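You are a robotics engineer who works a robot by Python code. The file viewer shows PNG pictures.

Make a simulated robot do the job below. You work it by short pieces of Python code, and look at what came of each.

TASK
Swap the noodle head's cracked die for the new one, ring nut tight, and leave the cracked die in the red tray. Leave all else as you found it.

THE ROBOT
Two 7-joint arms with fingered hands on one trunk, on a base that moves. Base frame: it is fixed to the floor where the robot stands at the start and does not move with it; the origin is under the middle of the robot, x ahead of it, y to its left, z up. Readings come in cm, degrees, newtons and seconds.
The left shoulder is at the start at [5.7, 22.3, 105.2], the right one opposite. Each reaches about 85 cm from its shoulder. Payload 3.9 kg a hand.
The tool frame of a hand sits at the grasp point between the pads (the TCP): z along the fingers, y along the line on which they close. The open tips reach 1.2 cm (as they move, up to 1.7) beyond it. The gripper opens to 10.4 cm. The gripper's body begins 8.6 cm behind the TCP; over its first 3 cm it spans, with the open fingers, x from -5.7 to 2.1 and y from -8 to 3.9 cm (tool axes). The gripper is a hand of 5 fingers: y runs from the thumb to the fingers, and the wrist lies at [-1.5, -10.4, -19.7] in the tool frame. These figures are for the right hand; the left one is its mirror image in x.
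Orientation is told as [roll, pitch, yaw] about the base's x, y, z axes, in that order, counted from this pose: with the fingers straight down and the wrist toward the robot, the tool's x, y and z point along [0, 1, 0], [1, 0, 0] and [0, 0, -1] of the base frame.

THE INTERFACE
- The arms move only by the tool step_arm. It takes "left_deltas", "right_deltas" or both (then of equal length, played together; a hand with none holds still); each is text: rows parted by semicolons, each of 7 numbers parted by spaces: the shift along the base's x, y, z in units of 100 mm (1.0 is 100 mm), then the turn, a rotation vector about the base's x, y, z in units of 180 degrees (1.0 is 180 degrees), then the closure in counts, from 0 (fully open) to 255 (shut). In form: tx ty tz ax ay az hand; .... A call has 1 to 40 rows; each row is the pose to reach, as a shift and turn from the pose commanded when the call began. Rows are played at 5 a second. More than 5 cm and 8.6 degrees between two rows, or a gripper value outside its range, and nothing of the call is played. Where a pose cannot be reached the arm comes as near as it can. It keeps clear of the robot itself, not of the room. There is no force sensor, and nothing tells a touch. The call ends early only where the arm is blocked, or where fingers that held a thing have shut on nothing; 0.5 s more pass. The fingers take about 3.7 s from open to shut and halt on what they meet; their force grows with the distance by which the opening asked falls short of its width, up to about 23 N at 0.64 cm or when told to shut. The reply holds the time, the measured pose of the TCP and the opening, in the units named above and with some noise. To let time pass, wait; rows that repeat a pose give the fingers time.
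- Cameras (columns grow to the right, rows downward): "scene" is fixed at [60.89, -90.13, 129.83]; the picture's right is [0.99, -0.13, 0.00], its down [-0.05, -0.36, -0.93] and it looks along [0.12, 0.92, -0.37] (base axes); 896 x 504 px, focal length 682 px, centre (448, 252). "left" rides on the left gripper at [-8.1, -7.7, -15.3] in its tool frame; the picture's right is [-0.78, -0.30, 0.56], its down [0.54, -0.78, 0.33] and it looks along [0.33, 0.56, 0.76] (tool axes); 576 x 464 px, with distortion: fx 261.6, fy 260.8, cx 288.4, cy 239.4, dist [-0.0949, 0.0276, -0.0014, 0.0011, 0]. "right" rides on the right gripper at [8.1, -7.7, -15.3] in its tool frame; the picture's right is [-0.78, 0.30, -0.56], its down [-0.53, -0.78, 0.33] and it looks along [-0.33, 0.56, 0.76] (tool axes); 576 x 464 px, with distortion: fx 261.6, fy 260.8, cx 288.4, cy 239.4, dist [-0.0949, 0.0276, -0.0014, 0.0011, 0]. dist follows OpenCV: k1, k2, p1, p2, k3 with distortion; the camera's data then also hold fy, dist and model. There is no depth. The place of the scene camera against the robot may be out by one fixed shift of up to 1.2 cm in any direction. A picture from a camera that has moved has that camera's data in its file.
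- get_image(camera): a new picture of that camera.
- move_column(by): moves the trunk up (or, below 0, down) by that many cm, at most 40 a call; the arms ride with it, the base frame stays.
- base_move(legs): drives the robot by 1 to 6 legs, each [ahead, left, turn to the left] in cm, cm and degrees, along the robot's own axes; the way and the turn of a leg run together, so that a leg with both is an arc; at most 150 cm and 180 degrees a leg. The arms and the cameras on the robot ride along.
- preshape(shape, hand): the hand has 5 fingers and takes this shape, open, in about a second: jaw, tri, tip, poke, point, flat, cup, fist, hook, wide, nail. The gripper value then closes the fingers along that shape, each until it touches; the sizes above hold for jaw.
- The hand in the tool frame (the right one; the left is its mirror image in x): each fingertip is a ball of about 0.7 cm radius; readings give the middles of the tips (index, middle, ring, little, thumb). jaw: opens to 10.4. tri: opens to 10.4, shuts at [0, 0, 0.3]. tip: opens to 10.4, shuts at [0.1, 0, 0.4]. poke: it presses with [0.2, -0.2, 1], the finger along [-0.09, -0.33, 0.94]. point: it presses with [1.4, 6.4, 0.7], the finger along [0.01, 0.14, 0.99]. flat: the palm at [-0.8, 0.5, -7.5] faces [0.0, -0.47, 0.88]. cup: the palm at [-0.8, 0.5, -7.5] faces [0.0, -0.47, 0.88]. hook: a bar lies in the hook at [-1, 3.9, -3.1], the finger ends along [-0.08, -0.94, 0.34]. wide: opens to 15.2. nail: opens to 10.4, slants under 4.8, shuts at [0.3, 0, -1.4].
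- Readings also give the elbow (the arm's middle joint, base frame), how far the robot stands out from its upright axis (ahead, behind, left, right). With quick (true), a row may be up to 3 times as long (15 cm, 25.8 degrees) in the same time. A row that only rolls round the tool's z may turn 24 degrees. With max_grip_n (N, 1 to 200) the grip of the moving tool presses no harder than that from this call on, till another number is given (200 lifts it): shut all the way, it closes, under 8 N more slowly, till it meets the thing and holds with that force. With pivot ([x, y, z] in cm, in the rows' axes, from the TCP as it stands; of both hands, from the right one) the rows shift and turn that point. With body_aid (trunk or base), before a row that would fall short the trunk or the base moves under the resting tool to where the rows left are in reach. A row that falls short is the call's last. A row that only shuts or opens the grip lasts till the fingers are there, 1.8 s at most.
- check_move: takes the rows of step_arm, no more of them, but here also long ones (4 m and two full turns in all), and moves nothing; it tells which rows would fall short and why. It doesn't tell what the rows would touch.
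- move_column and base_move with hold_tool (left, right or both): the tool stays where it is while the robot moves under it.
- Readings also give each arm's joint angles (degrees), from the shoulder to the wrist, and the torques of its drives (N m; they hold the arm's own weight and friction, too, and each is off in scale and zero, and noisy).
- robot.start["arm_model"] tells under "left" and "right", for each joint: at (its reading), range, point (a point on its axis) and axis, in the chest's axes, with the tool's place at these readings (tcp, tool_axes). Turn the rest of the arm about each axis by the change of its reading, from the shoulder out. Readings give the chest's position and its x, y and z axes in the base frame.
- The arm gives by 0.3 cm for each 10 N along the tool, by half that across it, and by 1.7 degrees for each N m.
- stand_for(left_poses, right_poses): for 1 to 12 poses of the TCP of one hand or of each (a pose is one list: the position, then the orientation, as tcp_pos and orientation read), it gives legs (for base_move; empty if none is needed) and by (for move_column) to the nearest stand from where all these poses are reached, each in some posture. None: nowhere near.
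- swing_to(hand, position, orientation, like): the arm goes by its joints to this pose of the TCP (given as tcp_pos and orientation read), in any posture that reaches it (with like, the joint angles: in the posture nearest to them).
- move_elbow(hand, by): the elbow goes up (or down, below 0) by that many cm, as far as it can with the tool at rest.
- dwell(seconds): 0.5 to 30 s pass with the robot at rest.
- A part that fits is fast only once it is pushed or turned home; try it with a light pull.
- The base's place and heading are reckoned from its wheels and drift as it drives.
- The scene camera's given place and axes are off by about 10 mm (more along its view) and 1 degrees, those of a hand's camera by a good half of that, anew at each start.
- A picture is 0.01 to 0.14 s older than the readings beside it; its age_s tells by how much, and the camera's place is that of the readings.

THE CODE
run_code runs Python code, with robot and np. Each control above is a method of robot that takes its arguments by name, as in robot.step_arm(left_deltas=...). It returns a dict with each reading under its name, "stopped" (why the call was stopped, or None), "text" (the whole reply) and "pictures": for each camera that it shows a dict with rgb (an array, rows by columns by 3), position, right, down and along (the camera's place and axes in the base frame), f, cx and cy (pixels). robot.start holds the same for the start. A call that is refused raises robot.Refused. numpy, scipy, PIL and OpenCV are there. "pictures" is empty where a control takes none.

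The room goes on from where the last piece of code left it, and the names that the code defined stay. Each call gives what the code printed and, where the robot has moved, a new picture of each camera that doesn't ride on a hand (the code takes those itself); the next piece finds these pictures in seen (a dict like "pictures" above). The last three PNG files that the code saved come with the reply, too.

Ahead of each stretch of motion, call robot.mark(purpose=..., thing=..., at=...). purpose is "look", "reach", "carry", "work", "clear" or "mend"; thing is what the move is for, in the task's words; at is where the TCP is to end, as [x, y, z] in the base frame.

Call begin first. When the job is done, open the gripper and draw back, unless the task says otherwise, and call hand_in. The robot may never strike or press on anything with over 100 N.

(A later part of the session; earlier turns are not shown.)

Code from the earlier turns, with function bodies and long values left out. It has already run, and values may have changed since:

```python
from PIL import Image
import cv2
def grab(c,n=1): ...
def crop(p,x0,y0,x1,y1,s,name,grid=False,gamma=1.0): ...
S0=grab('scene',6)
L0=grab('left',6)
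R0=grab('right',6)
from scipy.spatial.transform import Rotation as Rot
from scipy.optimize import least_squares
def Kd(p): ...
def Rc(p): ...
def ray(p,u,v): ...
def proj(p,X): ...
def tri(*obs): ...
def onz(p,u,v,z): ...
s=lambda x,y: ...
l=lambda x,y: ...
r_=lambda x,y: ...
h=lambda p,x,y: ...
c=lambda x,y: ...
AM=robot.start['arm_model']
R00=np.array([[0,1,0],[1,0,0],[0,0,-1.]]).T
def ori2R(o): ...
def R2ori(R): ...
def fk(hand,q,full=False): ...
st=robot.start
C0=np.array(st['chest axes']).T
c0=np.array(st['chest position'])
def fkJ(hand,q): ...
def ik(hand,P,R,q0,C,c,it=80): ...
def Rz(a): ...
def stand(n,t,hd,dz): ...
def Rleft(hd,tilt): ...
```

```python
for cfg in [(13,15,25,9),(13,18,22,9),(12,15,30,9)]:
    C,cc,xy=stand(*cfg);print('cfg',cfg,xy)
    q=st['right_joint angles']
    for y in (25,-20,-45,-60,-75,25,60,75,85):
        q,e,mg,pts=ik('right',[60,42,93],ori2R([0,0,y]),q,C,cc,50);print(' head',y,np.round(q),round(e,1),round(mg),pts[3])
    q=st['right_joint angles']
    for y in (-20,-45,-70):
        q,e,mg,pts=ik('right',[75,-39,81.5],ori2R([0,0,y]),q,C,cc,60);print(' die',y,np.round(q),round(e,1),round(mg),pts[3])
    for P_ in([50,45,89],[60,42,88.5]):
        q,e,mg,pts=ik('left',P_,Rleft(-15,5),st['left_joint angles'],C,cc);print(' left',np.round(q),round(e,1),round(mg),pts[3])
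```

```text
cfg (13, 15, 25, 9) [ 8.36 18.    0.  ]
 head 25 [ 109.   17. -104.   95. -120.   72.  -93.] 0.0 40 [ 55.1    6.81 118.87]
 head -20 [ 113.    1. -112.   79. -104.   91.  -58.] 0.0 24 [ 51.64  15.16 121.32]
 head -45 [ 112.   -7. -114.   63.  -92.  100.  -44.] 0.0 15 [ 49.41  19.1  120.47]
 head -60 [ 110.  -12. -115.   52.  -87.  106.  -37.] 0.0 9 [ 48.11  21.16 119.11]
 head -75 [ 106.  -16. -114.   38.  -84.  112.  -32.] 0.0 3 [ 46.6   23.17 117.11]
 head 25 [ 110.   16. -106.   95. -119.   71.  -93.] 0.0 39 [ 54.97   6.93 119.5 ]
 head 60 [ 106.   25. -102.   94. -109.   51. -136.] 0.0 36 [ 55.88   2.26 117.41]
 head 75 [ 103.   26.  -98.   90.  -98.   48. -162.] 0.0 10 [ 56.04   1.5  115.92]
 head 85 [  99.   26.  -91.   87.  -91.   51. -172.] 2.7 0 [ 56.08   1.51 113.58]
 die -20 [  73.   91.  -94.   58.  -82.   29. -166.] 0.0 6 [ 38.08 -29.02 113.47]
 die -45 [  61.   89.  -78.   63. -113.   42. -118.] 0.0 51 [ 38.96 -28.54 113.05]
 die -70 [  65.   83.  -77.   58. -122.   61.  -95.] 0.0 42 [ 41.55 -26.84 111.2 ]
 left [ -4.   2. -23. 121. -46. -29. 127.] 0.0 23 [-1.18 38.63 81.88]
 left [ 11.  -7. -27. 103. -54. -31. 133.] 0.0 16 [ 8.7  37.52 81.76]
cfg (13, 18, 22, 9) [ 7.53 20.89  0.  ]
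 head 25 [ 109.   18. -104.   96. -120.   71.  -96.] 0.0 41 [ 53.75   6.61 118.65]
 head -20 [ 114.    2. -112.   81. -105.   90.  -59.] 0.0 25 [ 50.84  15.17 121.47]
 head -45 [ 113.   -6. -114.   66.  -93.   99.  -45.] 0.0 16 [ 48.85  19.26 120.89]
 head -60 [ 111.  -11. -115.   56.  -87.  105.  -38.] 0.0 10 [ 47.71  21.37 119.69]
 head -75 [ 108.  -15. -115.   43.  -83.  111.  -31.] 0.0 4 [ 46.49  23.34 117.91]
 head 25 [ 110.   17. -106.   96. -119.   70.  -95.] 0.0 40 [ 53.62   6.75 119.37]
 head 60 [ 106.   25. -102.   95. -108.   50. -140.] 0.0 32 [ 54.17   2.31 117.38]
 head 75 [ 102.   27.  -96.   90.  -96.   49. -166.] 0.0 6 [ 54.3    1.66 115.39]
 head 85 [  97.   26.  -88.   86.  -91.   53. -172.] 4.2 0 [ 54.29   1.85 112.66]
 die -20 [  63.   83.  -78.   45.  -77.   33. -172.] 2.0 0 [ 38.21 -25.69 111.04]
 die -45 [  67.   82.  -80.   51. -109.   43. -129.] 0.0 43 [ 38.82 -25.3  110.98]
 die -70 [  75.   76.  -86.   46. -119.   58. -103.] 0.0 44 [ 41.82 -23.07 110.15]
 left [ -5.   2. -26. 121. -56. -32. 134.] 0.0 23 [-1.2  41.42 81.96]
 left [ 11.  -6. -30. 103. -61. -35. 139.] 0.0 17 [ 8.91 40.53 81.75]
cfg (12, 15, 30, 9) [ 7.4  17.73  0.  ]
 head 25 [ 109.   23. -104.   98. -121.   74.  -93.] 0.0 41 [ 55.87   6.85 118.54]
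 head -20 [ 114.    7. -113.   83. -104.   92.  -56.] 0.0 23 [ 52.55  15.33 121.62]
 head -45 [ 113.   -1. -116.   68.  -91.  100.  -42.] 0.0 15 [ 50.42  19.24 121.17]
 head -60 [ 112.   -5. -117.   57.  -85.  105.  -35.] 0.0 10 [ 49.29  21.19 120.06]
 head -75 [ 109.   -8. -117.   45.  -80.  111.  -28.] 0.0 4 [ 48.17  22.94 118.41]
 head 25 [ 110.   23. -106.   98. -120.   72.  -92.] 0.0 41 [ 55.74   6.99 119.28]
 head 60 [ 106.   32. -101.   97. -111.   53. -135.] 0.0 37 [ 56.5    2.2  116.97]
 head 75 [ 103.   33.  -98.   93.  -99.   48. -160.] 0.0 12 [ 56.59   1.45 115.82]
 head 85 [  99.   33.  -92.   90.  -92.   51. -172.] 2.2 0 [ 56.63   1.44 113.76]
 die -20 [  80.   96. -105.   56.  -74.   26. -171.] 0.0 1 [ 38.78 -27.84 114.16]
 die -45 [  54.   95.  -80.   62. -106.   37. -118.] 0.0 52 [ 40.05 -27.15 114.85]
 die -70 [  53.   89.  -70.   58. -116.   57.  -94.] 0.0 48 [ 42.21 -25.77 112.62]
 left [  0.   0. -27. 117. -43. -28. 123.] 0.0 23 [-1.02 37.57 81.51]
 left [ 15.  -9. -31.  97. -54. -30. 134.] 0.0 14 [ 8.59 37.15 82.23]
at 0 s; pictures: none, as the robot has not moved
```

```python
robot.mark(purpose='reach',thing='noodle head',at=[45.6,41.3,121])
r=robot.base_move(legs=[[12.5,15.7,25]]);print(r['text'])
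r=robot.move_column(by=9);print(r['text']);last=r
L1=grab('left',5);R1=grab('right',5);S1=grab('scene',5);st1=r
def show(p,name,s=2,gamma=1): return crop(p,0,0,p['rgb'].shape[1],p['rgb'].shape[0],s,name,gamma=gamma)
show(L1,'a.png');show(R1,'b.png')
```

```text
time: 2.4
left_tcp_pos: [16.66, 69.84, 114.21]
left_orientation: [-0.2, -0.1, 24.6]
left_finger_gap: 10.36
left_shape: jaw
left_fingertips: [[-0.7, 5.74, 0.35], [1.06, 5.92, 0.32], [2.84, 5.98, -0.07], [4.29, 5.72, -1.83], [-0.04, -5.93, 0.21]]
left_joint angles: [63.0, 115.4, -6.3, 110.9, 116.7, -91.6, 16.3]
left_joint torques: [0.73, 7.38, 4.69, -2.39, -0.31, 0.64, 0.01]
left_elbow: [-16.7, 63.53, 115.06]
right_tcp_pos: [45.79, 40.89, 112.0]
right_orientation: [-0.1, 0.1, 24.6]
right_finger_gap: 10.37
right_shape: jaw
right_fingertips: [[0.61, 5.82, 0.29], [-1.12, 5.89, 0.43], [-2.7, 5.91, -0.02], [-4.32, 5.59, -1.9], [-0.02, -5.87, 0.26]]
right_joint angles: [134.4, 9.2, -78.8, 93.8, -91.3, 100.9, -95.8]
right_joint torques: [13.65, 1.67, 3.8, -4.26, -0.88, -0.27, -0.09]
right_elbow: [49.02, 8.12, 124.18]
trunk travel left (down, up): [-17.6, 21.5]
robot x, y, heading: [8.95, 18.11, 24.7]
stands out: [50.9, 42.4, 59.5, 31.4]
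chest position: [10.32, 18.88, 105.84]
chest axes: [[0.8976, 0.4087, -0.1652], [-0.4146, 0.91, -0.0018], [0.1496, 0.0701, 0.9863]]
time: 4.1
left_tcp_pos: [16.59, 70.02, 123.24]
left_orientation: [0.1, -0.1, 24.4]
left_finger_gap: 10.36
left_shape: jaw
left_fingertips: [[-0.7, 5.74, 0.35], [1.06, 5.92, 0.32], [2.84, 5.98, -0.07], [4.29, 5.72, -1.83], [-0.04, -5.93, 0.21]]
left_joint angles: [49.1, 107.2, 2.6, 109.7, 109.8, -94.8, 19.5]
left_joint torques: [1.5, 9.27, 5.49, -2.3, -0.17, 0.62, 0.04]
left_elbow: [-16.07, 65.46, 123.14]
right_tcp_pos: [45.95, 40.98, 120.9]
right_orientation: [0.1, 0.0, 24.5]
right_finger_gap: 10.37
right_shape: jaw
right_fingertips: [[0.61, 5.82, 0.29], [-1.12, 5.89, 0.43], [-2.7, 5.91, -0.02], [-4.32, 5.59, -1.9], [-0.02, -5.87, 0.26]]
right_joint angles: [125.6, 8.9, -79.7, 89.9, -94.8, 99.3, -99.7]
right_joint torques: [15.15, 1.44, 4.06, -4.27, -0.76, -0.21, -0.11]
right_elbow: [46.87, 6.76, 132.61]
trunk travel left (down, up): [-26.6, 12.5]
robot x, y, heading: [8.95, 18.1, 24.7]
stands out: [51.0, 38.7, 61.0, 31.2]
chest position: [7.44, 17.78, 115.0]
chest axes: [[0.9085, 0.4137, -0.0595], [-0.4146, 0.91, -0.0024], [0.0531, 0.0268, 0.9982]]
at 4 s; pictures: scene, a.png, b.png
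```

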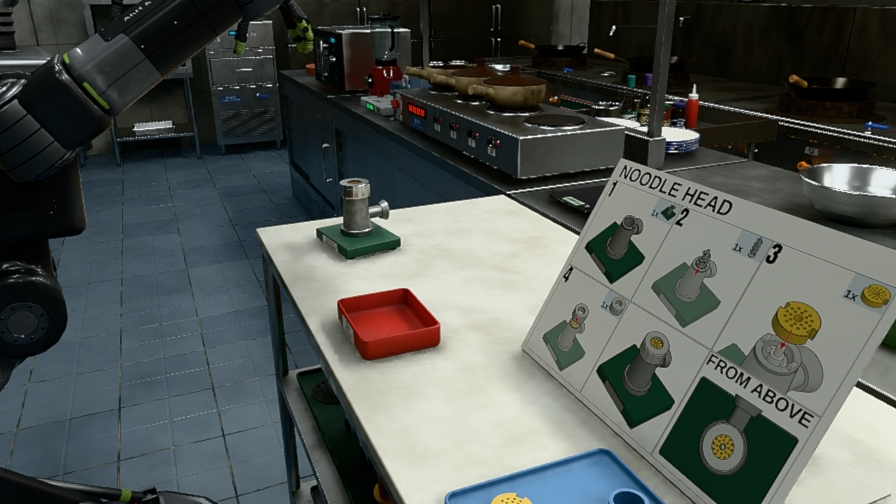

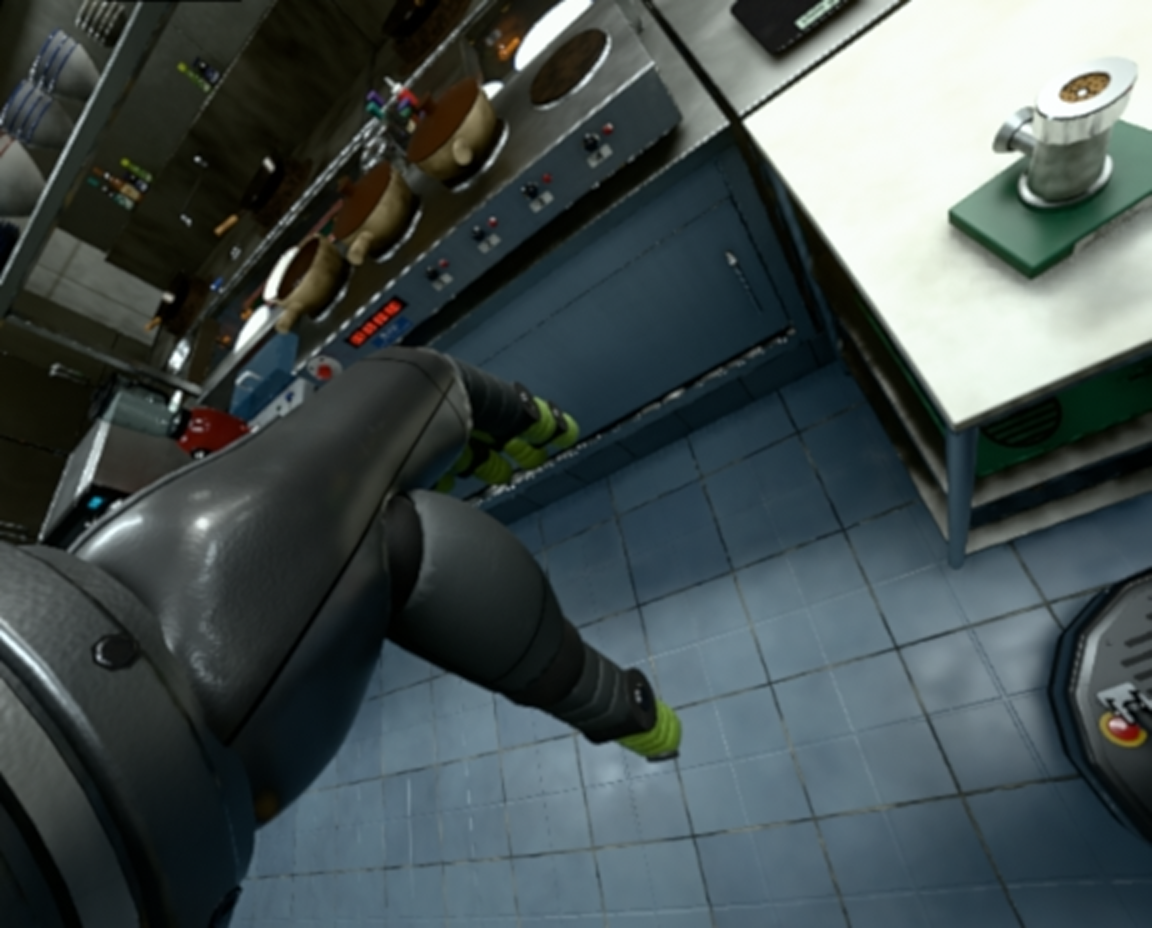

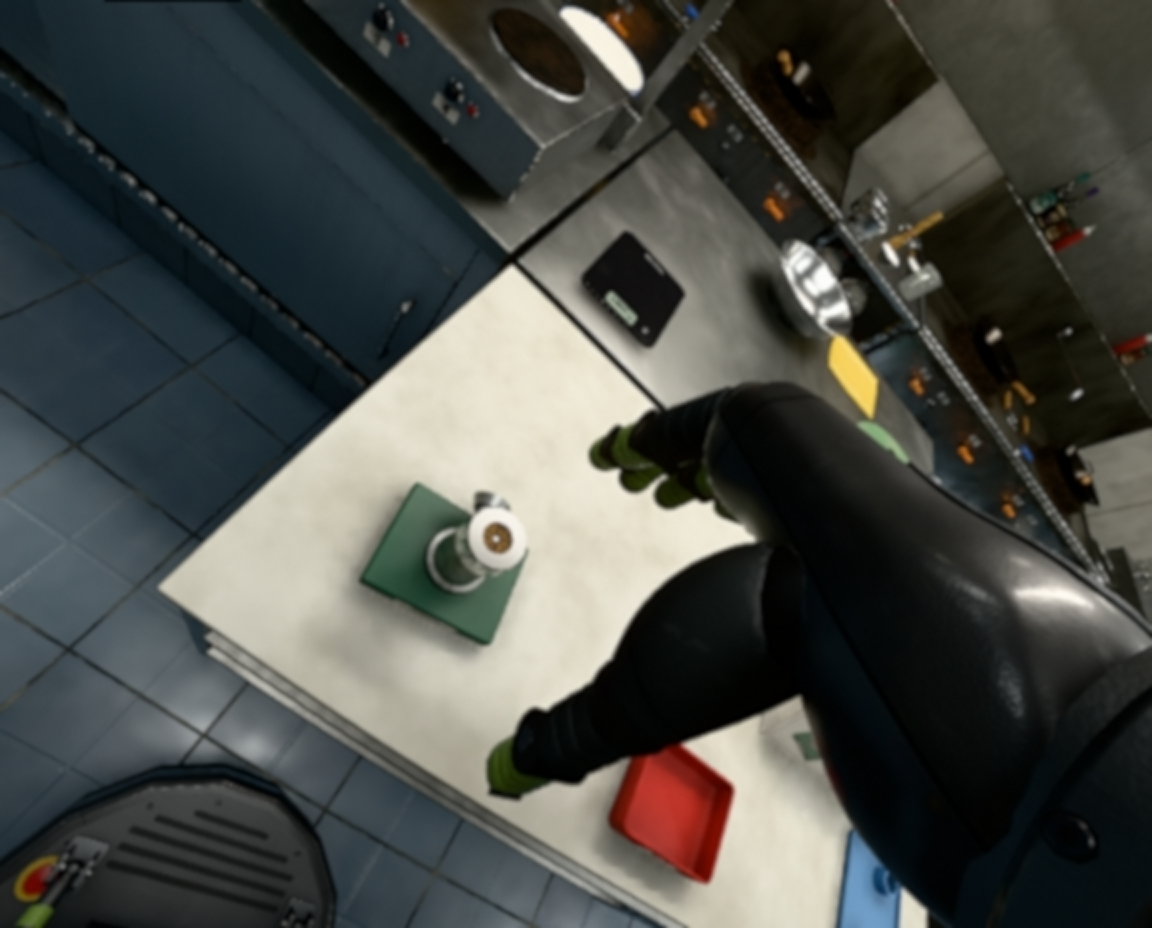

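```python
print('nut',tri(h(L1,1085,87),h(R1,497,538)),tri(h(L1,1085,87),h(R1,497,538),s(447,155)))
print('corner',tri(h(L1,955,426),h(R1,159,588)),tri(h(L1,1032,262),h(R1,362,577)),tri(h(L1,949,212),h(R1,417,484)))
from scipy.spatial.transform import Slerp
from scipy.interpolate import PchipInterpolator
CMD={hd:[np.array(last[hd+'_tcp_pos'],float),ori2R(last[hd+'_orientation']),0] for hd in('left','right')}
def path(hand,wps,n=None,vmax=4.0,wmax=7.5):
    # wps: list of (pos,R,grip); smooth timing
    P=[CMD[hand][0]]+[np.array(w[0],float) for w in wps];Rs=[CMD[hand][1]]+[w[1] for w in wps];G=[CMD[hand][2]]+[w[2] for w in wps]
    d=[max(np.linalg.norm(P[i+1]-P[i])/vmax,np.degrees(Rot.from_matrix(Rs[i+1]@Rs[i].T).magnitude())/wmax,0.3) for i in range(len(wps))]
    T=np.r_[0,np.cumsum(d)]
    m=n or int(np.ceil(T[-1]))+1
    v=np.ones(m)
    if m>=3: v[0]=.6;v[-1]=.45
    t=np.clip(np.cumsum(v)/v.sum()*T[-1],0,T[-1])
    pp=PchipInterpolator(T,np.array(P))(t);rr=Slerp(T,Rot.from_matrix(np.array(Rs)))(t).as_matrix();gg=np.interp(t,T,G)
    return [(pp[i],rr[i],gg[i]) for i in range(m)]
def rows(hand,ps):
    p0,R0_,_=CMD[hand]
    return '; '.join(' '.join('%.5f'%x for x in np.r_[(np.array(p)-p0)/10,Rot.from_matrix(R@R0_.T).as_rotvec()/np.pi])+' %d'%round(g) for p,R,g in ps)
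def chk(left=None,right=None):
    kw={}
    if left: kw['left_deltas']=rows('left',left)
    if right: kw['right_deltas']=rows('right',right)
    print(robot.check_move(**kw)['text'])
def rep(r,hands=('left','right')):
    print('t',r['time'],'stopped',r['stopped'])
    for hd in hands:
        print(hd,r[hd+'_tcp_pos'],r[hd+'_orientation'],'gap',r[hd+'_finger_gap'],'| cmd',CMD[hd][0],R2ori(CMD[hd][1]),round(CMD[hd][2]))
        print('   q',r[hd+'_joint angles'],'tau',r[hd+'_joint torques'],'elbow',r[hd+'_elbow']);print('   tips',r[hd+'_fingertips'])
LOG=[]
def go(left=None,right=None,quiet=False,**kw):
    global last
    if left: kw['left_deltas']=rows('left',left)
    if right: kw['right_deltas']=rows('right',right)
    r=robot.step_arm(**kw);last=r
    for hd,ps in(('left',left),('right',right)):
        if ps: CMD[hd]=[np.array(ps[-1][0],float),ps[-1][1],ps[-1][2]]
    LOG.append(({k:v for k,v in r.items() if k!='pictures'},{k:list(v) for k,v in CMD.items()}))
    if r['stopped']: print(r['text'])
    elif not quiet: rep(r,[hd for hd,ps in(('left',left),('right',right)) if ps])
    return r
pl=path('left',[([36,56,104],Rleft(-5,25),0),([45,46.5,93],Rleft(-15,8),0)],n=18)
pr=path('right',[([58,41.5,106],ori2R([0,0,-30]),0)],n=18)
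chk(pl,pr)
C=np.array(last['chest axes']).T;cc=np.array(last['chest position']);q=last['left_joint angles']
for p,R,g in pl:
    q,e,mg,pts=ik('left',p,R,q,C,cc,25);print(p,np.round(q),round(e,1),pts[3])
```

```text
nut (array([56.95, 42.06, 98.16]), array([0.06, 0.06])) (array([59.71, 41.12, 94.12]), array([1.21, 0.71, 0.76]))
corner (array([36.78, 54.68, 84.71]), array([0.13, 0.13])) (array([49.05, 46.09, 89.13]), array([0.11, 0.11])) (array([59.3 , 50.48, 87.5 ]), array([0.07, 0.07]))
left hand would fall short: row 9, 10, 11, 12, 13, 14, 15, 16, 17, 18 (row 9: joint 4 at its end (1 is at the shoulder); short by 2.9 cm and 7.0 degrees; another posture of the arm reaches the last pose; with body_aid the robot looks for a place from which the rows are in reach)
left fingertips at the last pose, as now bent (base frame): [[47.0, 51.8, 93.7], [46.8, 51.9, 92.0], [46.3, 52.2, 90.4], [44.2, 52.4, 89.1], [43.7, 40.6, 93.1]]
right fingertips at the last pose, as now bent (base frame): [[63.2, 38.9, 105.8], [62.5, 37.4, 105.7], [61.6, 35.9, 106.1], [60.7, 34.7, 108.0], [52.8, 44.2, 105.9]]
[ 17.36  69.73 122.66] [ 53. 112.  -6. 111. 113. -87.  21.] 0.0 [-17.87  64.03 124.09]
[ 18.7   69.12 121.58] [ 58. 112. -12. 115. 112. -82.  29.] 0.0 [-18.59  63.7  123.38]
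[ 20.09  68.37 120.39] [ 63. 112. -19. 119. 109. -77.  37.] 0.0 [-19.11  63.6  122.34]
[ 21.53  67.5  119.08] [ 68. 112. -25. 124. 106. -72.  46.] 0.0 [-19.62  63.42 121.41]
[ 23.02  66.51 117.67] [ 72. 113. -32. 129. 102. -66.  56.] 0.0 [-20.09  63.17 120.72]
[ 24.56  65.42 116.17] [ 74. 113. -37. 134.  96. -61.  67.] 0.0 [-20.38  63.01 120.27]
[ 26.13  64.23 114.58] [ 74. 113. -41. 139.  87. -57.  81.] 0.0 [-20.31  63.13 119.99]
[ 27.75  62.96 112.91] [ 74. 111. -45. 144.  75. -55.  97.] 0.5 [-19.61  63.86 119.58]
[ 29.39  61.62 111.17] [ 75. 108. -51. 144.  61. -56. 114.] 4.9 [-18.26  65.14 118.69]
[ 31.08  60.22 109.37] [ 76. 103. -59. 144.  46. -61. 130.] 8.9 [-16.24  66.75 117.48]
[ 32.79  58.77 107.52] [ 75.  96. -67. 144.  31. -70. 145.] 11.9 [-13.06  68.71 116.12]
[ 34.52  57.28 105.62] [ 68.  86. -69. 144.  17. -82. 156.] 12.6 [ -7.98  70.8  113.7 ]
[ 36.28  55.76 103.69] [ 52.  73. -61. 144.   4. -92. 159.] 10.6 [ -2.61  71.29 107.95]
[ 38.12  54.02 101.58] [ 30.  61. -47. 144.  -9. -89. 151.] 7.6 [ -1.77  68.7  100.26]
[40.04 52.01 99.24] [ 12.  45. -34. 144. -21. -78. 138.] 3.5 [-2.75 61.87 91.23]
[42.04 49.83 96.76] [  0.  29. -28. 142. -28. -63. 129.] 0.0 [-4.14 53.38 85.68]
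[44.07 47.54 94.18] [ -6.  17. -24. 135. -33. -48. 123.] 0.0 [-4.82 45.92 83.33]
[45.  46.5 93. ] [ -9.  10. -22. 131. -33. -39. 119.] 0.0 [-4.8  41.65 82.75]
at 4 s; pictures: scene
```

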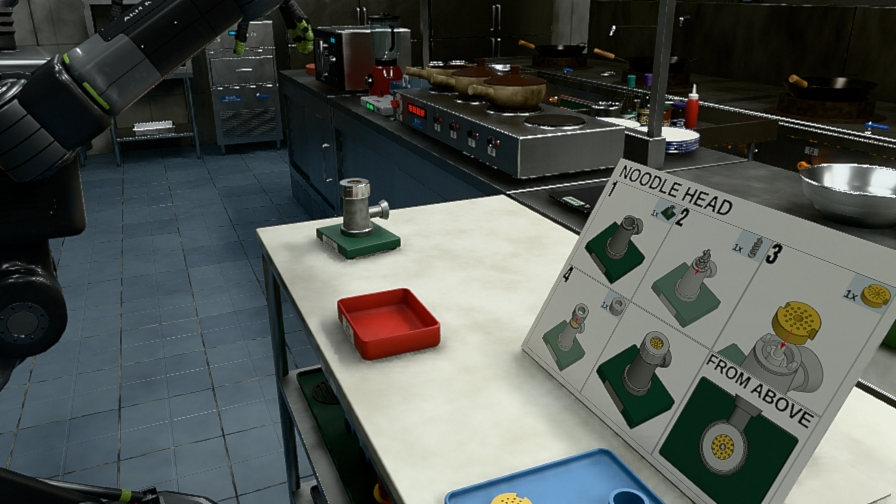

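```python
Ppre=[44,47,96];Rpre=Rleft(-15,8)
qg,e,mg,pts=ik('left',Ppre,Rpre,[-5,5,-20,125,-35,-35,120],C,cc);print(qg,e,mg,R2ori(Rpre))
q0=np.array(last['left_joint angles'])
for t in np.linspace(0,1,9):
    p,R,pts=fk('left',q0+(qg-q0)*t,True);print(C@p+cc,(C@R)[:,2],C@pts[3]+cc)
print(ik('left',[60,41.5,88.5],Rleft(-15,5),qg,C,cc)[:3])
```

```text
[ -9.44   5.92 -17.96 136.85 -24.47 -42.6  107.19] 3.302110601405012e-14 7.145622991888757 [-82.   0.  75.]
[ 16.67  69.9  123.36] [ 0.  0. -1.] [-16.19  65.64 123.06]
[ 24.16  72.91 115.97] [ 0.06 -0.04 -1.  ] [-11.7   69.21 118.08]
[ 30.93  73.11 108.17] [ 0.15 -0.09 -0.98] [ -7.79  70.73 111.8 ]
[ 36.64  70.61 100.98] [ 0.28 -0.15 -0.95] [ -4.81  70.05 104.82]
[41.   65.97 95.37] [ 0.43 -0.22 -0.87] [-2.96 67.18 97.84]
[43.87 60.17 92.07] [ 0.59 -0.29 -0.75] [-2.22 62.31 91.57]
[45.26 54.38 91.32] [ 0.74 -0.34 -0.57] [-2.42 55.79 86.64]
[45.26 49.74 92.87] [ 0.87 -0.34 -0.36] [-3.22 48.09 83.54]
[44. 47. 96.] [ 0.96 -0.26 -0.14] [-4.17 39.78 82.55]
(array([  8.12,  -9.21, -23.7 ,  96.93, -55.2 , -27.66, 133.49]), np.float64(5.826241701224275e-14), np.float64(13.793036182649963))
at 4 s; pictures: none, as the robot has not moved
```

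```python
robot.mark(purpose='reach',thing='noodle head barrel (to steady it)',at=[60,41.5,88.5])
r=robot.swing_to(hand='left',position=Ppre,orientation=[float(x) for x in R2ori(Rpre)],like=[float(x) for x in qg]);last=r
CMD['left']=[np.array(Ppre,float),Rpre,0];rep(r)
L2=grab('left',5);R2=grab('right',5);S2=grab('scene',5);st2=r
show(L2,'a.png');show(R2,'b.png')
```

```text
t 9.4 stopped None
left [44.01, 46.92, 95.93] [-82.0, 0.1, 74.7] gap 10.36 | cmd [44. 47. 96.] [-82.   0.  75.] 0
   q [71.9, 47.8, -112.5, 136.8, 148.4, 92.7, 9.3] tau [7.23, 1.38, 5.39, 3.22, -1.12, 0.33, -0.05] elbow [11.88, 69.24, 105.46]
   tips [[-0.7, 5.74, 0.35], [1.06, 5.92, 0.32], [2.84, 5.98, -0.07], [4.29, 5.72, -1.83], [-0.04, -5.93, 0.21]]
right [45.96, 40.94, 120.95] [0.0, 0.0, 24.5] gap 10.37 | cmd [ 45.95  40.98 120.9 ] [ 0.1  0.  24.5] 0
   q [125.6, 8.7, -79.8, 89.8, -94.8, 99.4, -99.6] tau [14.31, 2.5, 3.92, -4.02, -0.83, -0.29, -0.14] elbow [46.57, 7.34, 132.69]
   tips [[0.61, 5.82, 0.29], [-1.12, 5.89, 0.43], [-2.7, 5.91, -0.02], [-4.32, 5.59, -1.9], [-0.02, -5.87, 0.26]]
at 9 s; pictures: scene, a.png, b.png
```

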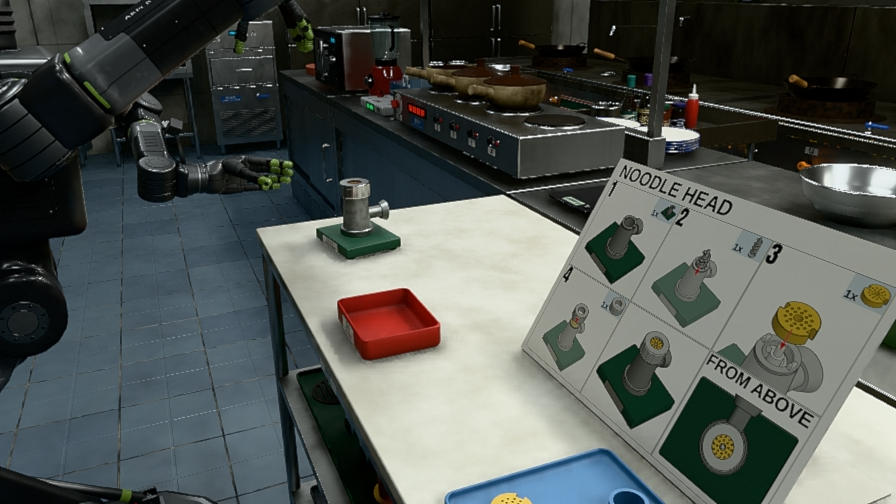

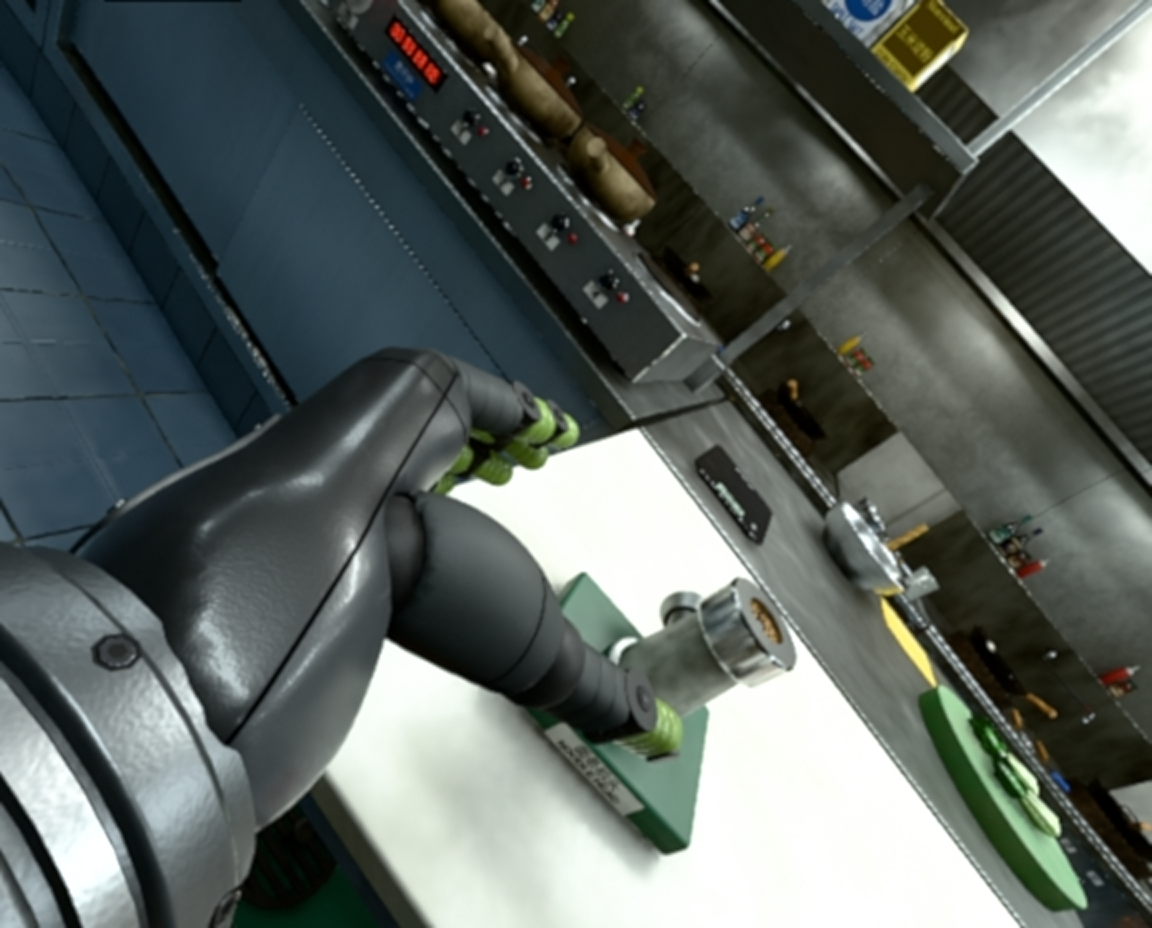

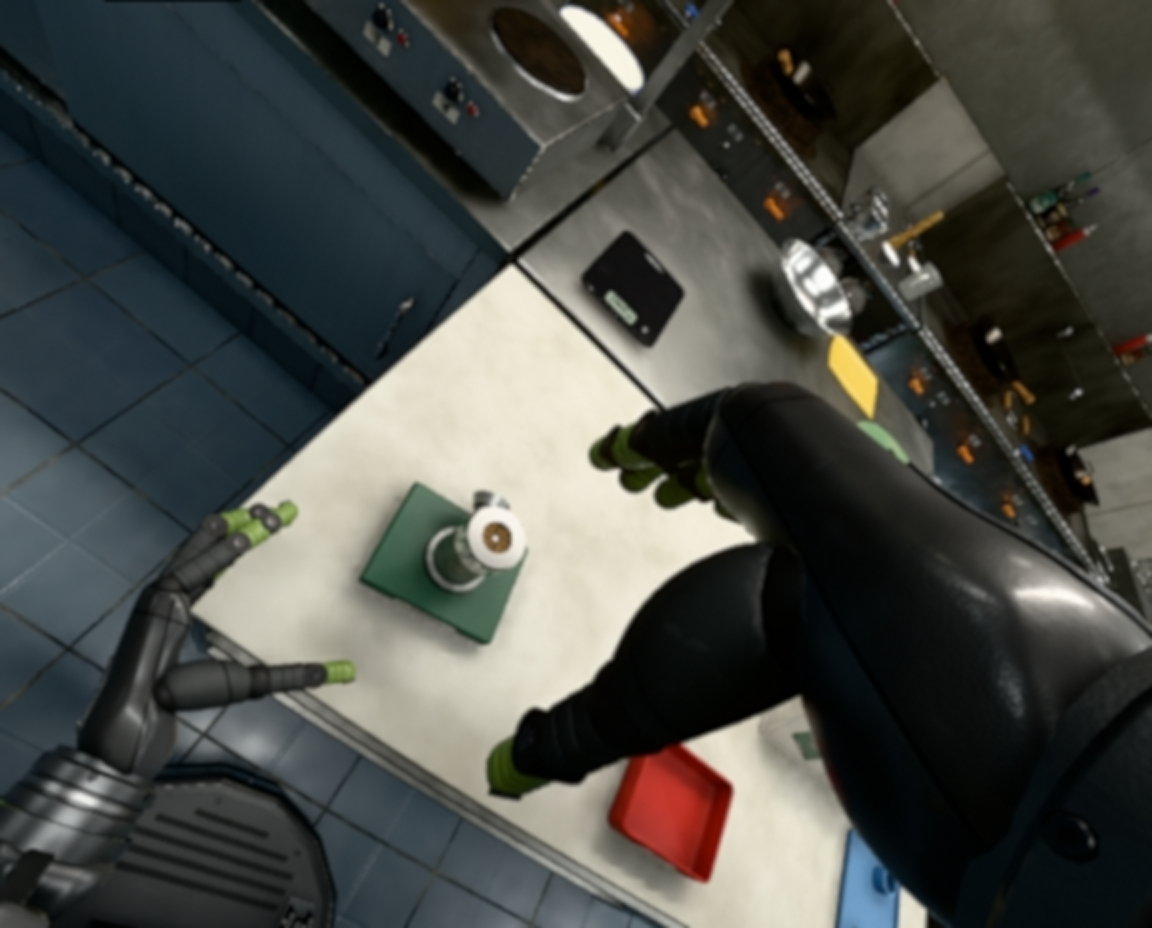

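```python
V={'S0':(S0,'scene',0),'L0':(L0,'left',0),'R0':(R0,'right',0),'L1':(L1,'left',1),'R1':(R1,'right',1),'L2':(L2,'left',1),'R2':(R2,'right',1),'S2':(S2,'scene',0)}
O={}
def ob(name,**kw):
    for k,(x,y) in kw.items(): O[(name,k)]=np.array([x/2-.5,y/2-.5])
ob('T2',S0=(1005,390),L1=(743,121),R1=(513,264),L2=(637,428))
ob('T1',S0=(513,459),L0=(652,612),L1=(955,426),R1=(159,588))
ob('lamp4',L1=(609,130),R1=(472,111),L2=(623,297),S0=(998,291))
ob('lamp3',L1=(547,179),R1=(402,39),L2=(573,238),S0=(955,272))
ob('lamp1',L1=(446,262),L2=(483,131),S0=(884,242))
ob('disp',S0=(1145,402),L0=(475,250),R1=(621,308),L2=(729,497))
ob('nut',S0=(709.3,364.4),L0=(613.8,320.7),L1=(1085,87),R1=(497,538),L2=(766,620))
ob('bNR',S0=(696,500.7),L0=(742.7,335.6),R0=(145,308.3),R1=(490,641),L2=(688,843))
ob('bFR',S0=(800,475.6),L0=(664,307.3),R0=(178.3,198.3),L2=(708,709))
ob('bNL',S0=(633,457.8),L0=(665.6,452.2),L1=(1032,262),R1=(362,577))
ob('bFL',L0=(593.3,409.6),L1=(949,212),R1=(417,484),L2=(584,573))
ob('rNL',S0=(677,600),L0=(978,175),R0=(407,492),R1=(612,820))
ob('rFL',S0=(812,577),L0=(877,143),R0=(442,384))
ob('rFR',S0=(878,650),L0=(980,29),R0=(566,434),R1=(733,789))
ob('rNR',S0=(727,684),L0=(1113,29),R0=(548,538),R1=(706,881))
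ob('cardBL',S0=(1043,695),R0=(603,388))
ob('cardTL',S0=(1243,317),R0=(755,160))
ob('thumbL2',R2=(346,671),S2=(526,361))
ob('idxL2',R2=(288,512),S2=(575,331))
def montage(keys,name,w=10,s=8,cols=8):
    tiles=[]
    for k in keys:
        p=V[k[1]][0];u,v=O[k]
        M=np.array([[s,0,w*s-s*u],[0,s,w*s-s*v]],float)
        t=cv2.warpAffine(p['rgb'],M,(2*w*s,2*w*s),flags=cv2.INTER_CUBIC)
        t=(255*(t/255.)**.7).astype(np.uint8)
        cv2.drawMarker(t,(w*s,w*s),(0,255,255),cv2.MARKER_CROSS,9,1)
        cv2.putText(t,k[0]+' '+k[1],(2,12),0,.45,(255,0,255),1);tiles.append(t)
    while len(tiles)%cols: tiles.append(tiles[0]*0)
    Image.fromarray(np.vstack([np.hstack(tiles[i:i+cols]) for i in range(0,len(tiles),cols)])).save(name)
ks=list(O);montage(ks[:40],'a.png');montage(ks[40:],'b.png')
```

```text
at 9 s; pictures: a.png, b.png
```

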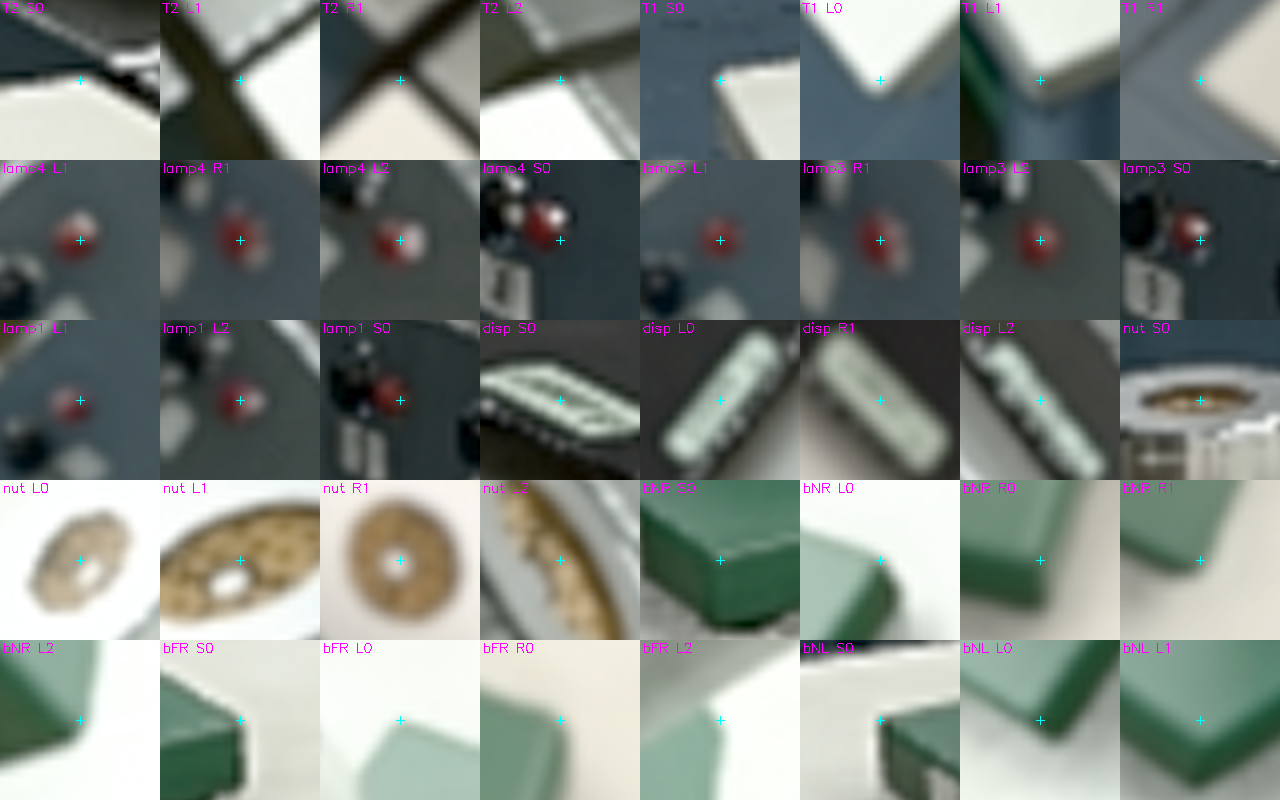

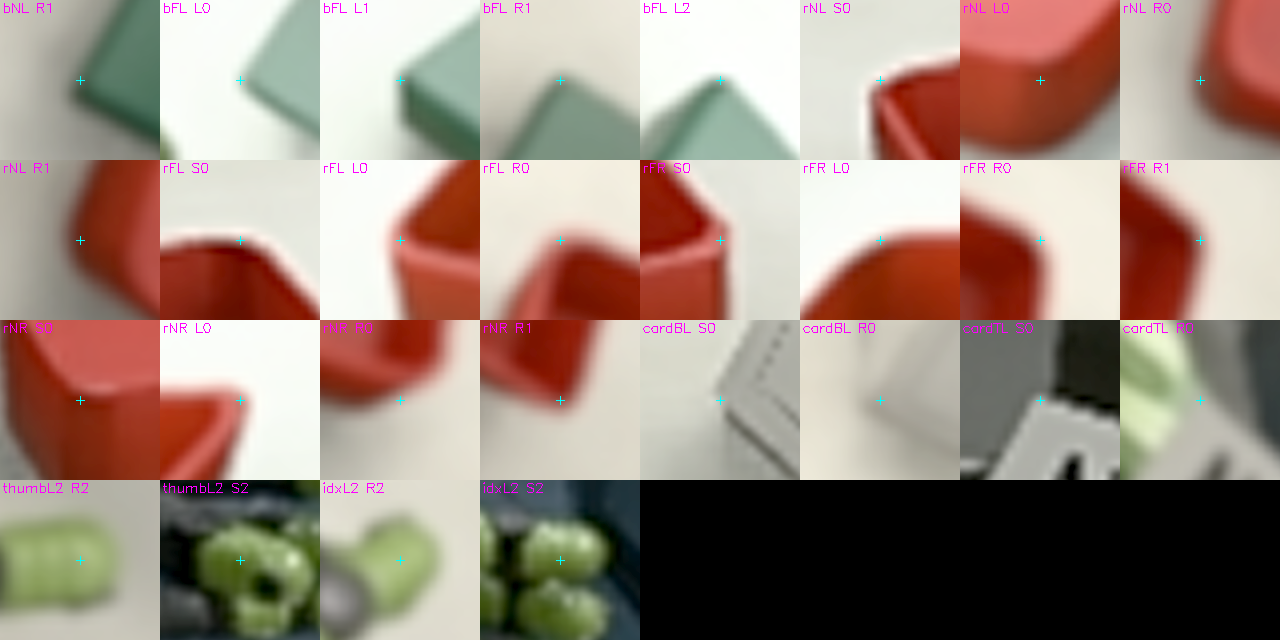

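```python
for i in range(3):
    p=robot.get_image(camera='right')['pictures']['right'];print(p['position'],p['along']*100)
def adj(n,k,dx,dy): O[(n,k)]=O[(n,k)]+np.array([dx,dy])/8
adj('T2','S0',2,-7);adj('T2','L1',-3,10);adj('T1','S0',-4,-8);adj('T1','L0',-3,16);adj('T1','L1',0,-4);adj('T1','R1',-6,-4);adj('T2','R1',2,-3)
adj('lamp4','S0',-14,-14);adj('lamp3','S0',-10,-9);adj('lamp1','S0',-8,-4);adj('lamp4','L1',-4,-3);adj('lamp1','L1',-8,3);adj('nut','R1',4,0)
adj('bNR','L2',0,12);adj('bFR','L2',0,-14);adj('bNL','L1',-2,20);adj('bNR','S0',0,-5);adj('bNR','R1',-2,8);adj('bNL','R1',10,4);adj('bFL','L0',4,0)
adj('rNL','L0',0,-16);adj('rNL','R0',10,-5);adj('rNL','R1',30,15);adj('rNL','S0',0,6);adj('rNR','S0',0,-10);adj('rNR','R0',30,-25);adj('rNR','R1',8,3);adj('rFR','R1',-4,-6);adj('cardBL','R0',-15,0)
adj('thumbL2','S2',10,2);adj('idxL2','S2',18,-8);adj('idxL2','R2',2,-4)
def corr(p,c,drift=None,nz=None):
    q=dict(p);R=Rc(p);R=Rot.from_matrix(R).as_matrix();pos=np.array(p['position'],float)+R@c[3:6];R=R@cv2.Rodrigues(np.radians(c[:3]))[0]
    if nz is not None: pos=pos+nz[3:];R=cv2.Rodrigues(np.radians(nz[:3]))[0]@R
    if drift is not None:
        D=Rz(drift[2]);pos=D@pos+[drift[0],drift[1],0];R=D@R
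    q['position']=pos;q['right'],q['down'],q['along']=R.T
    q['f']=p['f']*(1+c[6]/100);q['fy']=p.get('fy',p['f'])*(1+c[6]/100);q['cx']=p['cx']+c[7];q['cy']=p['cy']+c[8]
    return q
def tipsW(r,hd): return np.array(r[hd+'_fingertips'])@ori2R(r[hd+'_orientation']).T+r[hd+'_tcp_pos']
KN={'thumbL2':(tipsW(st2,'left')[4],.2),'idxL2':(tipsW(st2,'left')[0],.2)}
SAMEZ=[['T1','T2','cardBL'],['bNR','bFR','bNL','bFL'],['rNL','rFL','rFR','rNR']]
SIG={}
def BA(verbose=True):
    global CAL,DR,PT,NZ
    names=sorted({k[0] for k in O});views=sorted({k[1] for k in O});cams=['scene','left','right']
    X0=[KN[n][0] if n in KN else tri(*[(V[k[1]][0],*O[k]) for k in O if k[0]==n])[0] for n in names]
    nv=len(views);x0=np.r_[np.zeros(30+6*nv),np.ravel(X0)]
    pri=np.r_[[1,1,1,1,1,1.5,.5,2,2],[.7,.7,.7,.5,.5,.7,.5,1.5,1.5]*2,.4,.4,.4]
    byv={v:[k for k in O if k[1]==v] for v in views}
    def f(x,out=False):
        res=[x[:30]/pri];X=x[30+6*nv:].reshape(-1,3);d={}
        for i,v in enumerate(views):
            p,cam,ep=V[v];nz=x[30+6*i:36+6*i];res.append(nz/(np.array([.1,.1,.1,.05,.05,.05])*(0.01 if cam=='scene' else 1)))
            q=corr(p,x[9*cams.index(cam):][:9],x[27:30] if ep==0 else None,nz)
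            e=proj(q,X[[names.index(k[0]) for k in byv[v]]])-np.array([O[k] for k in byv[v]])
            res.append((e/np.array([SIG.get(k,SIG.get(k[0],1.2 if k[0][0]=='r' else .7)) for k in byv[v]])[:,None]).ravel());d.update(zip(byv[v],e))
        for n,(P_,sg) in KN.items():
            if n in names: res.append((X[names.index(n)]-P_)/sg)
        for g in SAMEZ:
            z=X[[names.index(n) for n in g],2];res.append((z-z.mean())/.1)
        return d if out else np.concatenate(res)
    so=least_squares(f,x0,loss='soft_l1',f_scale=2);x=so.x
    sd=np.sqrt(np.diag(np.linalg.inv(so.jac.T@so.jac)))
    CAL={c:x[9*i:9*i+9] for i,c in enumerate(cams)};DR=x[27:30];PT=dict(zip(names,x[30+6*nv:].reshape(-1,3)));NZ=dict(zip(views,x[30:30+6*nv].reshape(-1,6)))
    if verbose:
        for i,c in enumerate(cams): print(c,CAL[c],'+-',sd[9*i:9*i+9])
        print('drift',DR,'cost',so.cost,len(O))
        for i,n in enumerate(names): print(n,PT[n],sd[30+6*nv+3*i:][:3])
        print({k:np.round(e,1).tolist() for k,e in f(x,True).items() if np.linalg.norm(e)>1.3})
def cal(p,cam): return corr(p,CAL[cam],DR if cam=='scene' else None)
BA()
```

```text
[ 35.6   45.08 136.14] [ 64.34  -7.29 -76.2 ]
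[ 35.6   45.08 136.14] [ 64.34  -7.29 -76.2 ]
[ 35.6   45.08 136.14] [ 64.34  -7.29 -76.2 ]
scene [ 0.38 -0.38  0.4   0.39 -0.81  0.6   0.02  0.27  0.23] +- [0.22 0.27 0.18 0.59 0.37 0.94 0.45 1.97 1.97]
left [-0.19 -0.36  0.39 -0.4   0.72  0.37 -0.25  0.27  0.36] +- [0.24 0.23 0.2  0.17 0.21 0.3  0.42 1.19 1.1 ]
right [-0.04 -0.25 -0.51  0.32 -0.2   0.38  0.32 -0.15  0.65] +- [0.25 0.3  0.19 0.27 0.23 0.3  0.46 1.25 1.28]
drift [-0.11 -0.19 -0.58] cost 25.722694647269314 68
T1 [37.27 55.32 81.87] [0.17 0.2  0.25]
T2 [95.93 72.09 81.9 ] [0.43 0.27 0.27]
bFL [61.33 50.91 84.19] [0.23 0.18 0.24]
bFR [67.77 37.94 84.2 ] [0.25 0.22 0.23]
bNL [50.99 45.98 84.18] [0.18 0.19 0.23]
bNR [57.3  32.84 84.17] [0.21 0.22 0.23]
cardBL [82.22 -5.34 81.93] [0.4  0.46 0.26]
cardTL [ 96.51  -1.39 108.22] [0.48 0.46 0.23]
disp [109.75  58.58  83.58] [0.54 0.28 0.31]
idxL2 [45.96 52.5  96.49] [0.14 0.15 0.16]
lamp1 [ 87.61 128.99  90.77] [0.54 0.82 0.35]
lamp3 [ 94.76 104.37  90.64] [0.51 0.51 0.31]
lamp4 [98.37 91.78 90.63] [0.51 0.4  0.29]
nut [59.34 41.86 94.91] [0.21 0.18 0.19]
rFL [66.79 10.97 85.04] [0.31 0.34 0.25]
rFR [70.5  -2.65 85.05] [0.34 0.41 0.26]
rNL [55.88  8.48 84.98] [0.27 0.34 0.25]
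rNR [59.72 -5.54 85.04] [0.31 0.42 0.25]
thumbL2 [42.56 41.07 96.16] [0.15 0.15 0.17]
{('rNL', 'R0'): [1.1, -1.2], ('thumbL2', 'S2'): [2.1, 0.1]}
at 9 s; pictures: none, as the robot has not moved
```

```python
def circ(c,r,n=90,R=np.eye(3)):
    a=np.linspace(0,2*np.pi,n,endpoint=False);return np.array(c)+np.c_[r*np.cos(a),r*np.sin(a),0*a]@R.T
def vcam(p,target,half,N=700):
    # upright virtual camera looking at target, half-width in cm
    pos=np.array(p['position']);a=np.array(target)-pos;d=np.linalg.norm(a);a=a/d
    rt=np.cross(a,[0,0,1.]);rt/=np.linalg.norm(rt);dn=np.cross(a,rt);f=N/2/half*d
    q={'position':pos,'right':rt,'down':dn,'along':a,'f':f,'cx':N/2,'cy':N/2}
    u,v=np.meshgrid(np.arange(N),np.arange(N));X=pos+a+((u.ravel()-N/2)/f)[:,None]*rt+((v.ravel()-N/2)/f)[:,None]*dn
    m=proj(p,X).astype(np.float32).reshape(N,N,2)
    q['rgb']=cv2.remap(p['rgb'],m[...,0],m[...,1],cv2.INTER_CUBIC);return q
COL=[(255,0,0),(0,255,255),(255,0,255),(0,255,0),(0,80,255),(255,128,0)]
def over(q,curves=(),gamma=1):
    im=(255*(q['rgb']/255.)**gamma).astype(np.uint8).copy()
    for i,cu in enumerate(curves):
        for u,v in proj(q,cu): cv2.circle(im,(int(round(u)),int(round(v))),1,COL[i%6],-1)
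    return im
def sv(name,*ims): Image.fromarray(np.hstack(ims)).save(name)
H=np.array([59.35,41.88,0]);Z=np.array([0,0,1.])
cur=[circ(H+Z*94.9,2.9),circ(H+Z*94.9,1.4),circ(H+Z*92.3,2.9),circ(H+Z*85.3,3.2),circ(H+Z*85.5,2.6)]
sv('a.png',over(vcam(cal(S2,'scene'),H+Z*89,9),cur),over(vcam(cal(L2,'left'),H+Z*89,9),cur))
sv('b.png',over(vcam(cal(L1,'left'),H+Z*89,9),cur),over(vcam(cal(R2,'right'),H+Z*89,9),cur))
```

```text
at 9 s; pictures: a.png, b.png
```

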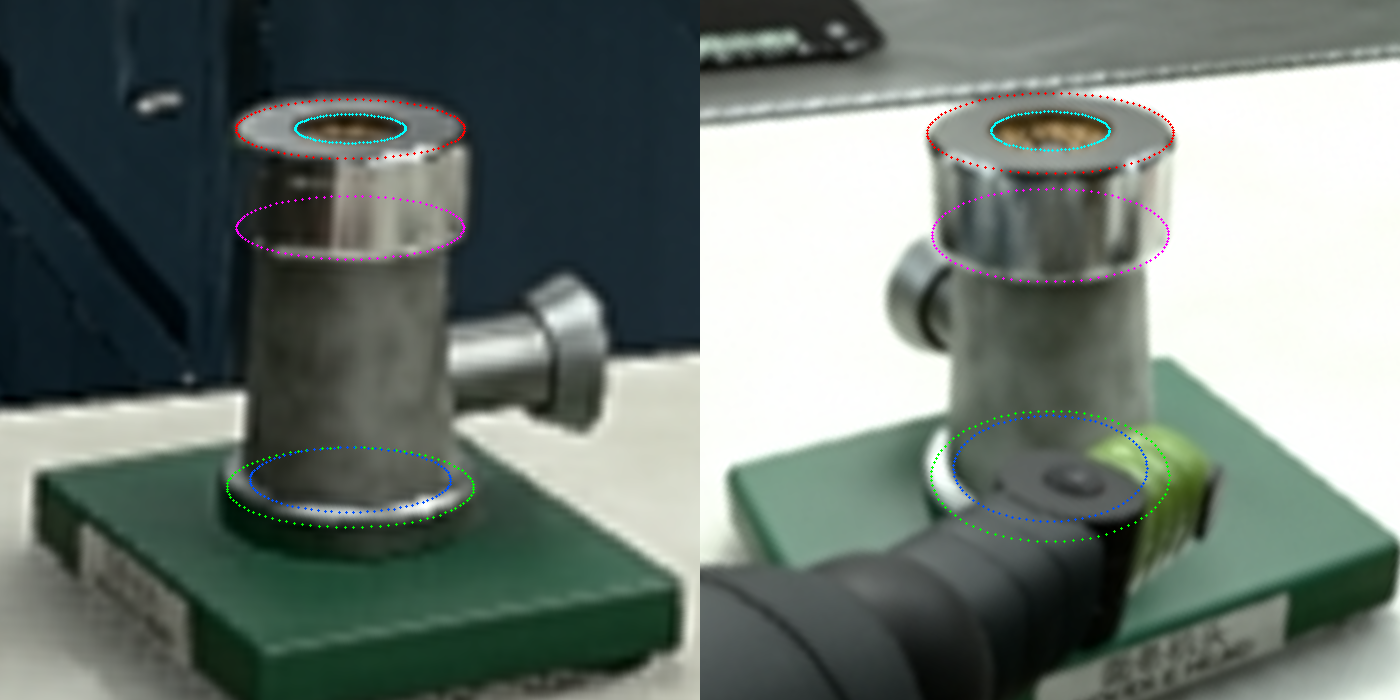

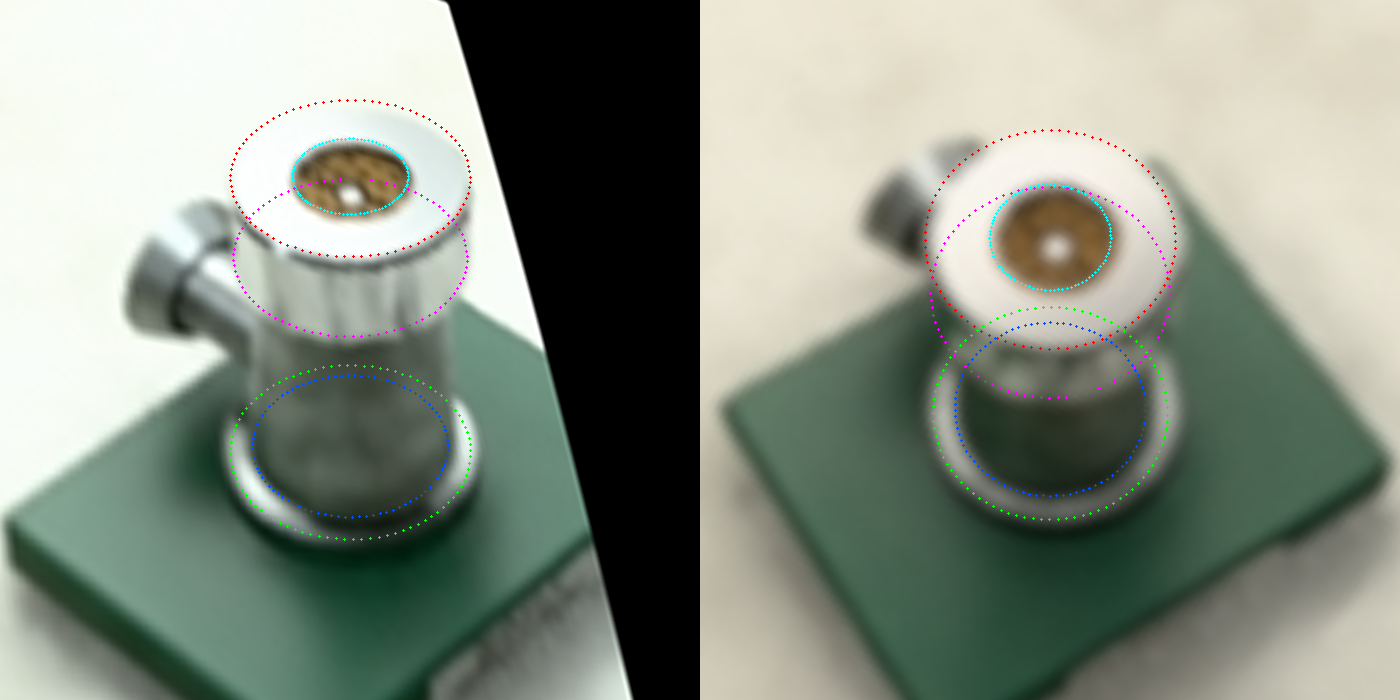

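```python
robot.mark(purpose='reach',thing='ring nut (left hand to the barrel)',at=[59.35,41.85,94.0])
r=robot.preshape(shape='tri',hand='right');rep(r,['right'])
H=np.array([59.35,41.85,0]);RL=Rleft(-15,6)
pl=path('left',[(H+Z*90.0-RL[:,2]*7,RL,20),(H+Z*90.0-RL[:,2]*2.5,RL,40)],n=13)
pr=path('right',[(H+Z*104+[-1,0,0],ori2R([0,0,-40]),35),(H+Z*98.5,ori2R([0,0,-50]),45)],n=13)
chk(pl,pr)
chk(None,[(H+Z*94,ori2R([0,0,y]),45) for y in (-50,-20,20,50,70,75,80)])
```

```text
t 10.3 stopped None
right [45.95, 40.95, 120.94] [0.0, 0.0, 24.4] gap 10.21 | cmd [ 45.95  40.98 120.9 ] [ 0.1  0.  24.5] 0
   q [125.6, 8.6, -79.8, 89.8, -94.8, 99.4, -99.6] tau [14.84, 1.95, 3.87, -4.43, -0.85, -0.28, -0.18] elbow [46.57, 7.34, 132.69]
   tips [[0.86, 5.87, 0.35], [-0.91, 5.86, 0.39], [-2.51, -0.66, -5.29], [-3.68, -0.94, -5.69], [0.0, -6.05, 0.23]]
every row is in reach
left fingertips at the last pose, as now bent (base frame): [[58.8, 48.0, 90.8], [58.7, 48.1, 89.1], [58.2, 48.4, 87.5], [56.2, 48.6, 86.2], [55.6, 36.7, 90.2]]
right fingertips at the last pose, as now bent (base frame): [[63.6, 37.7, 98.3], [62.4, 36.5, 98.2], [56.9, 40.5, 103.9], [55.8, 40.0, 104.3], [55.4, 46.2, 98.4]]
every row is in reach
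right fingertips at the last pose, as now bent (base frame): [[59.5, 47.5, 93.8], [61.2, 47.3, 93.7], [61.6, 40.5, 99.4], [62.7, 40.0, 99.8], [58.2, 35.7, 93.9]]
at 10 s; pictures: scene
```

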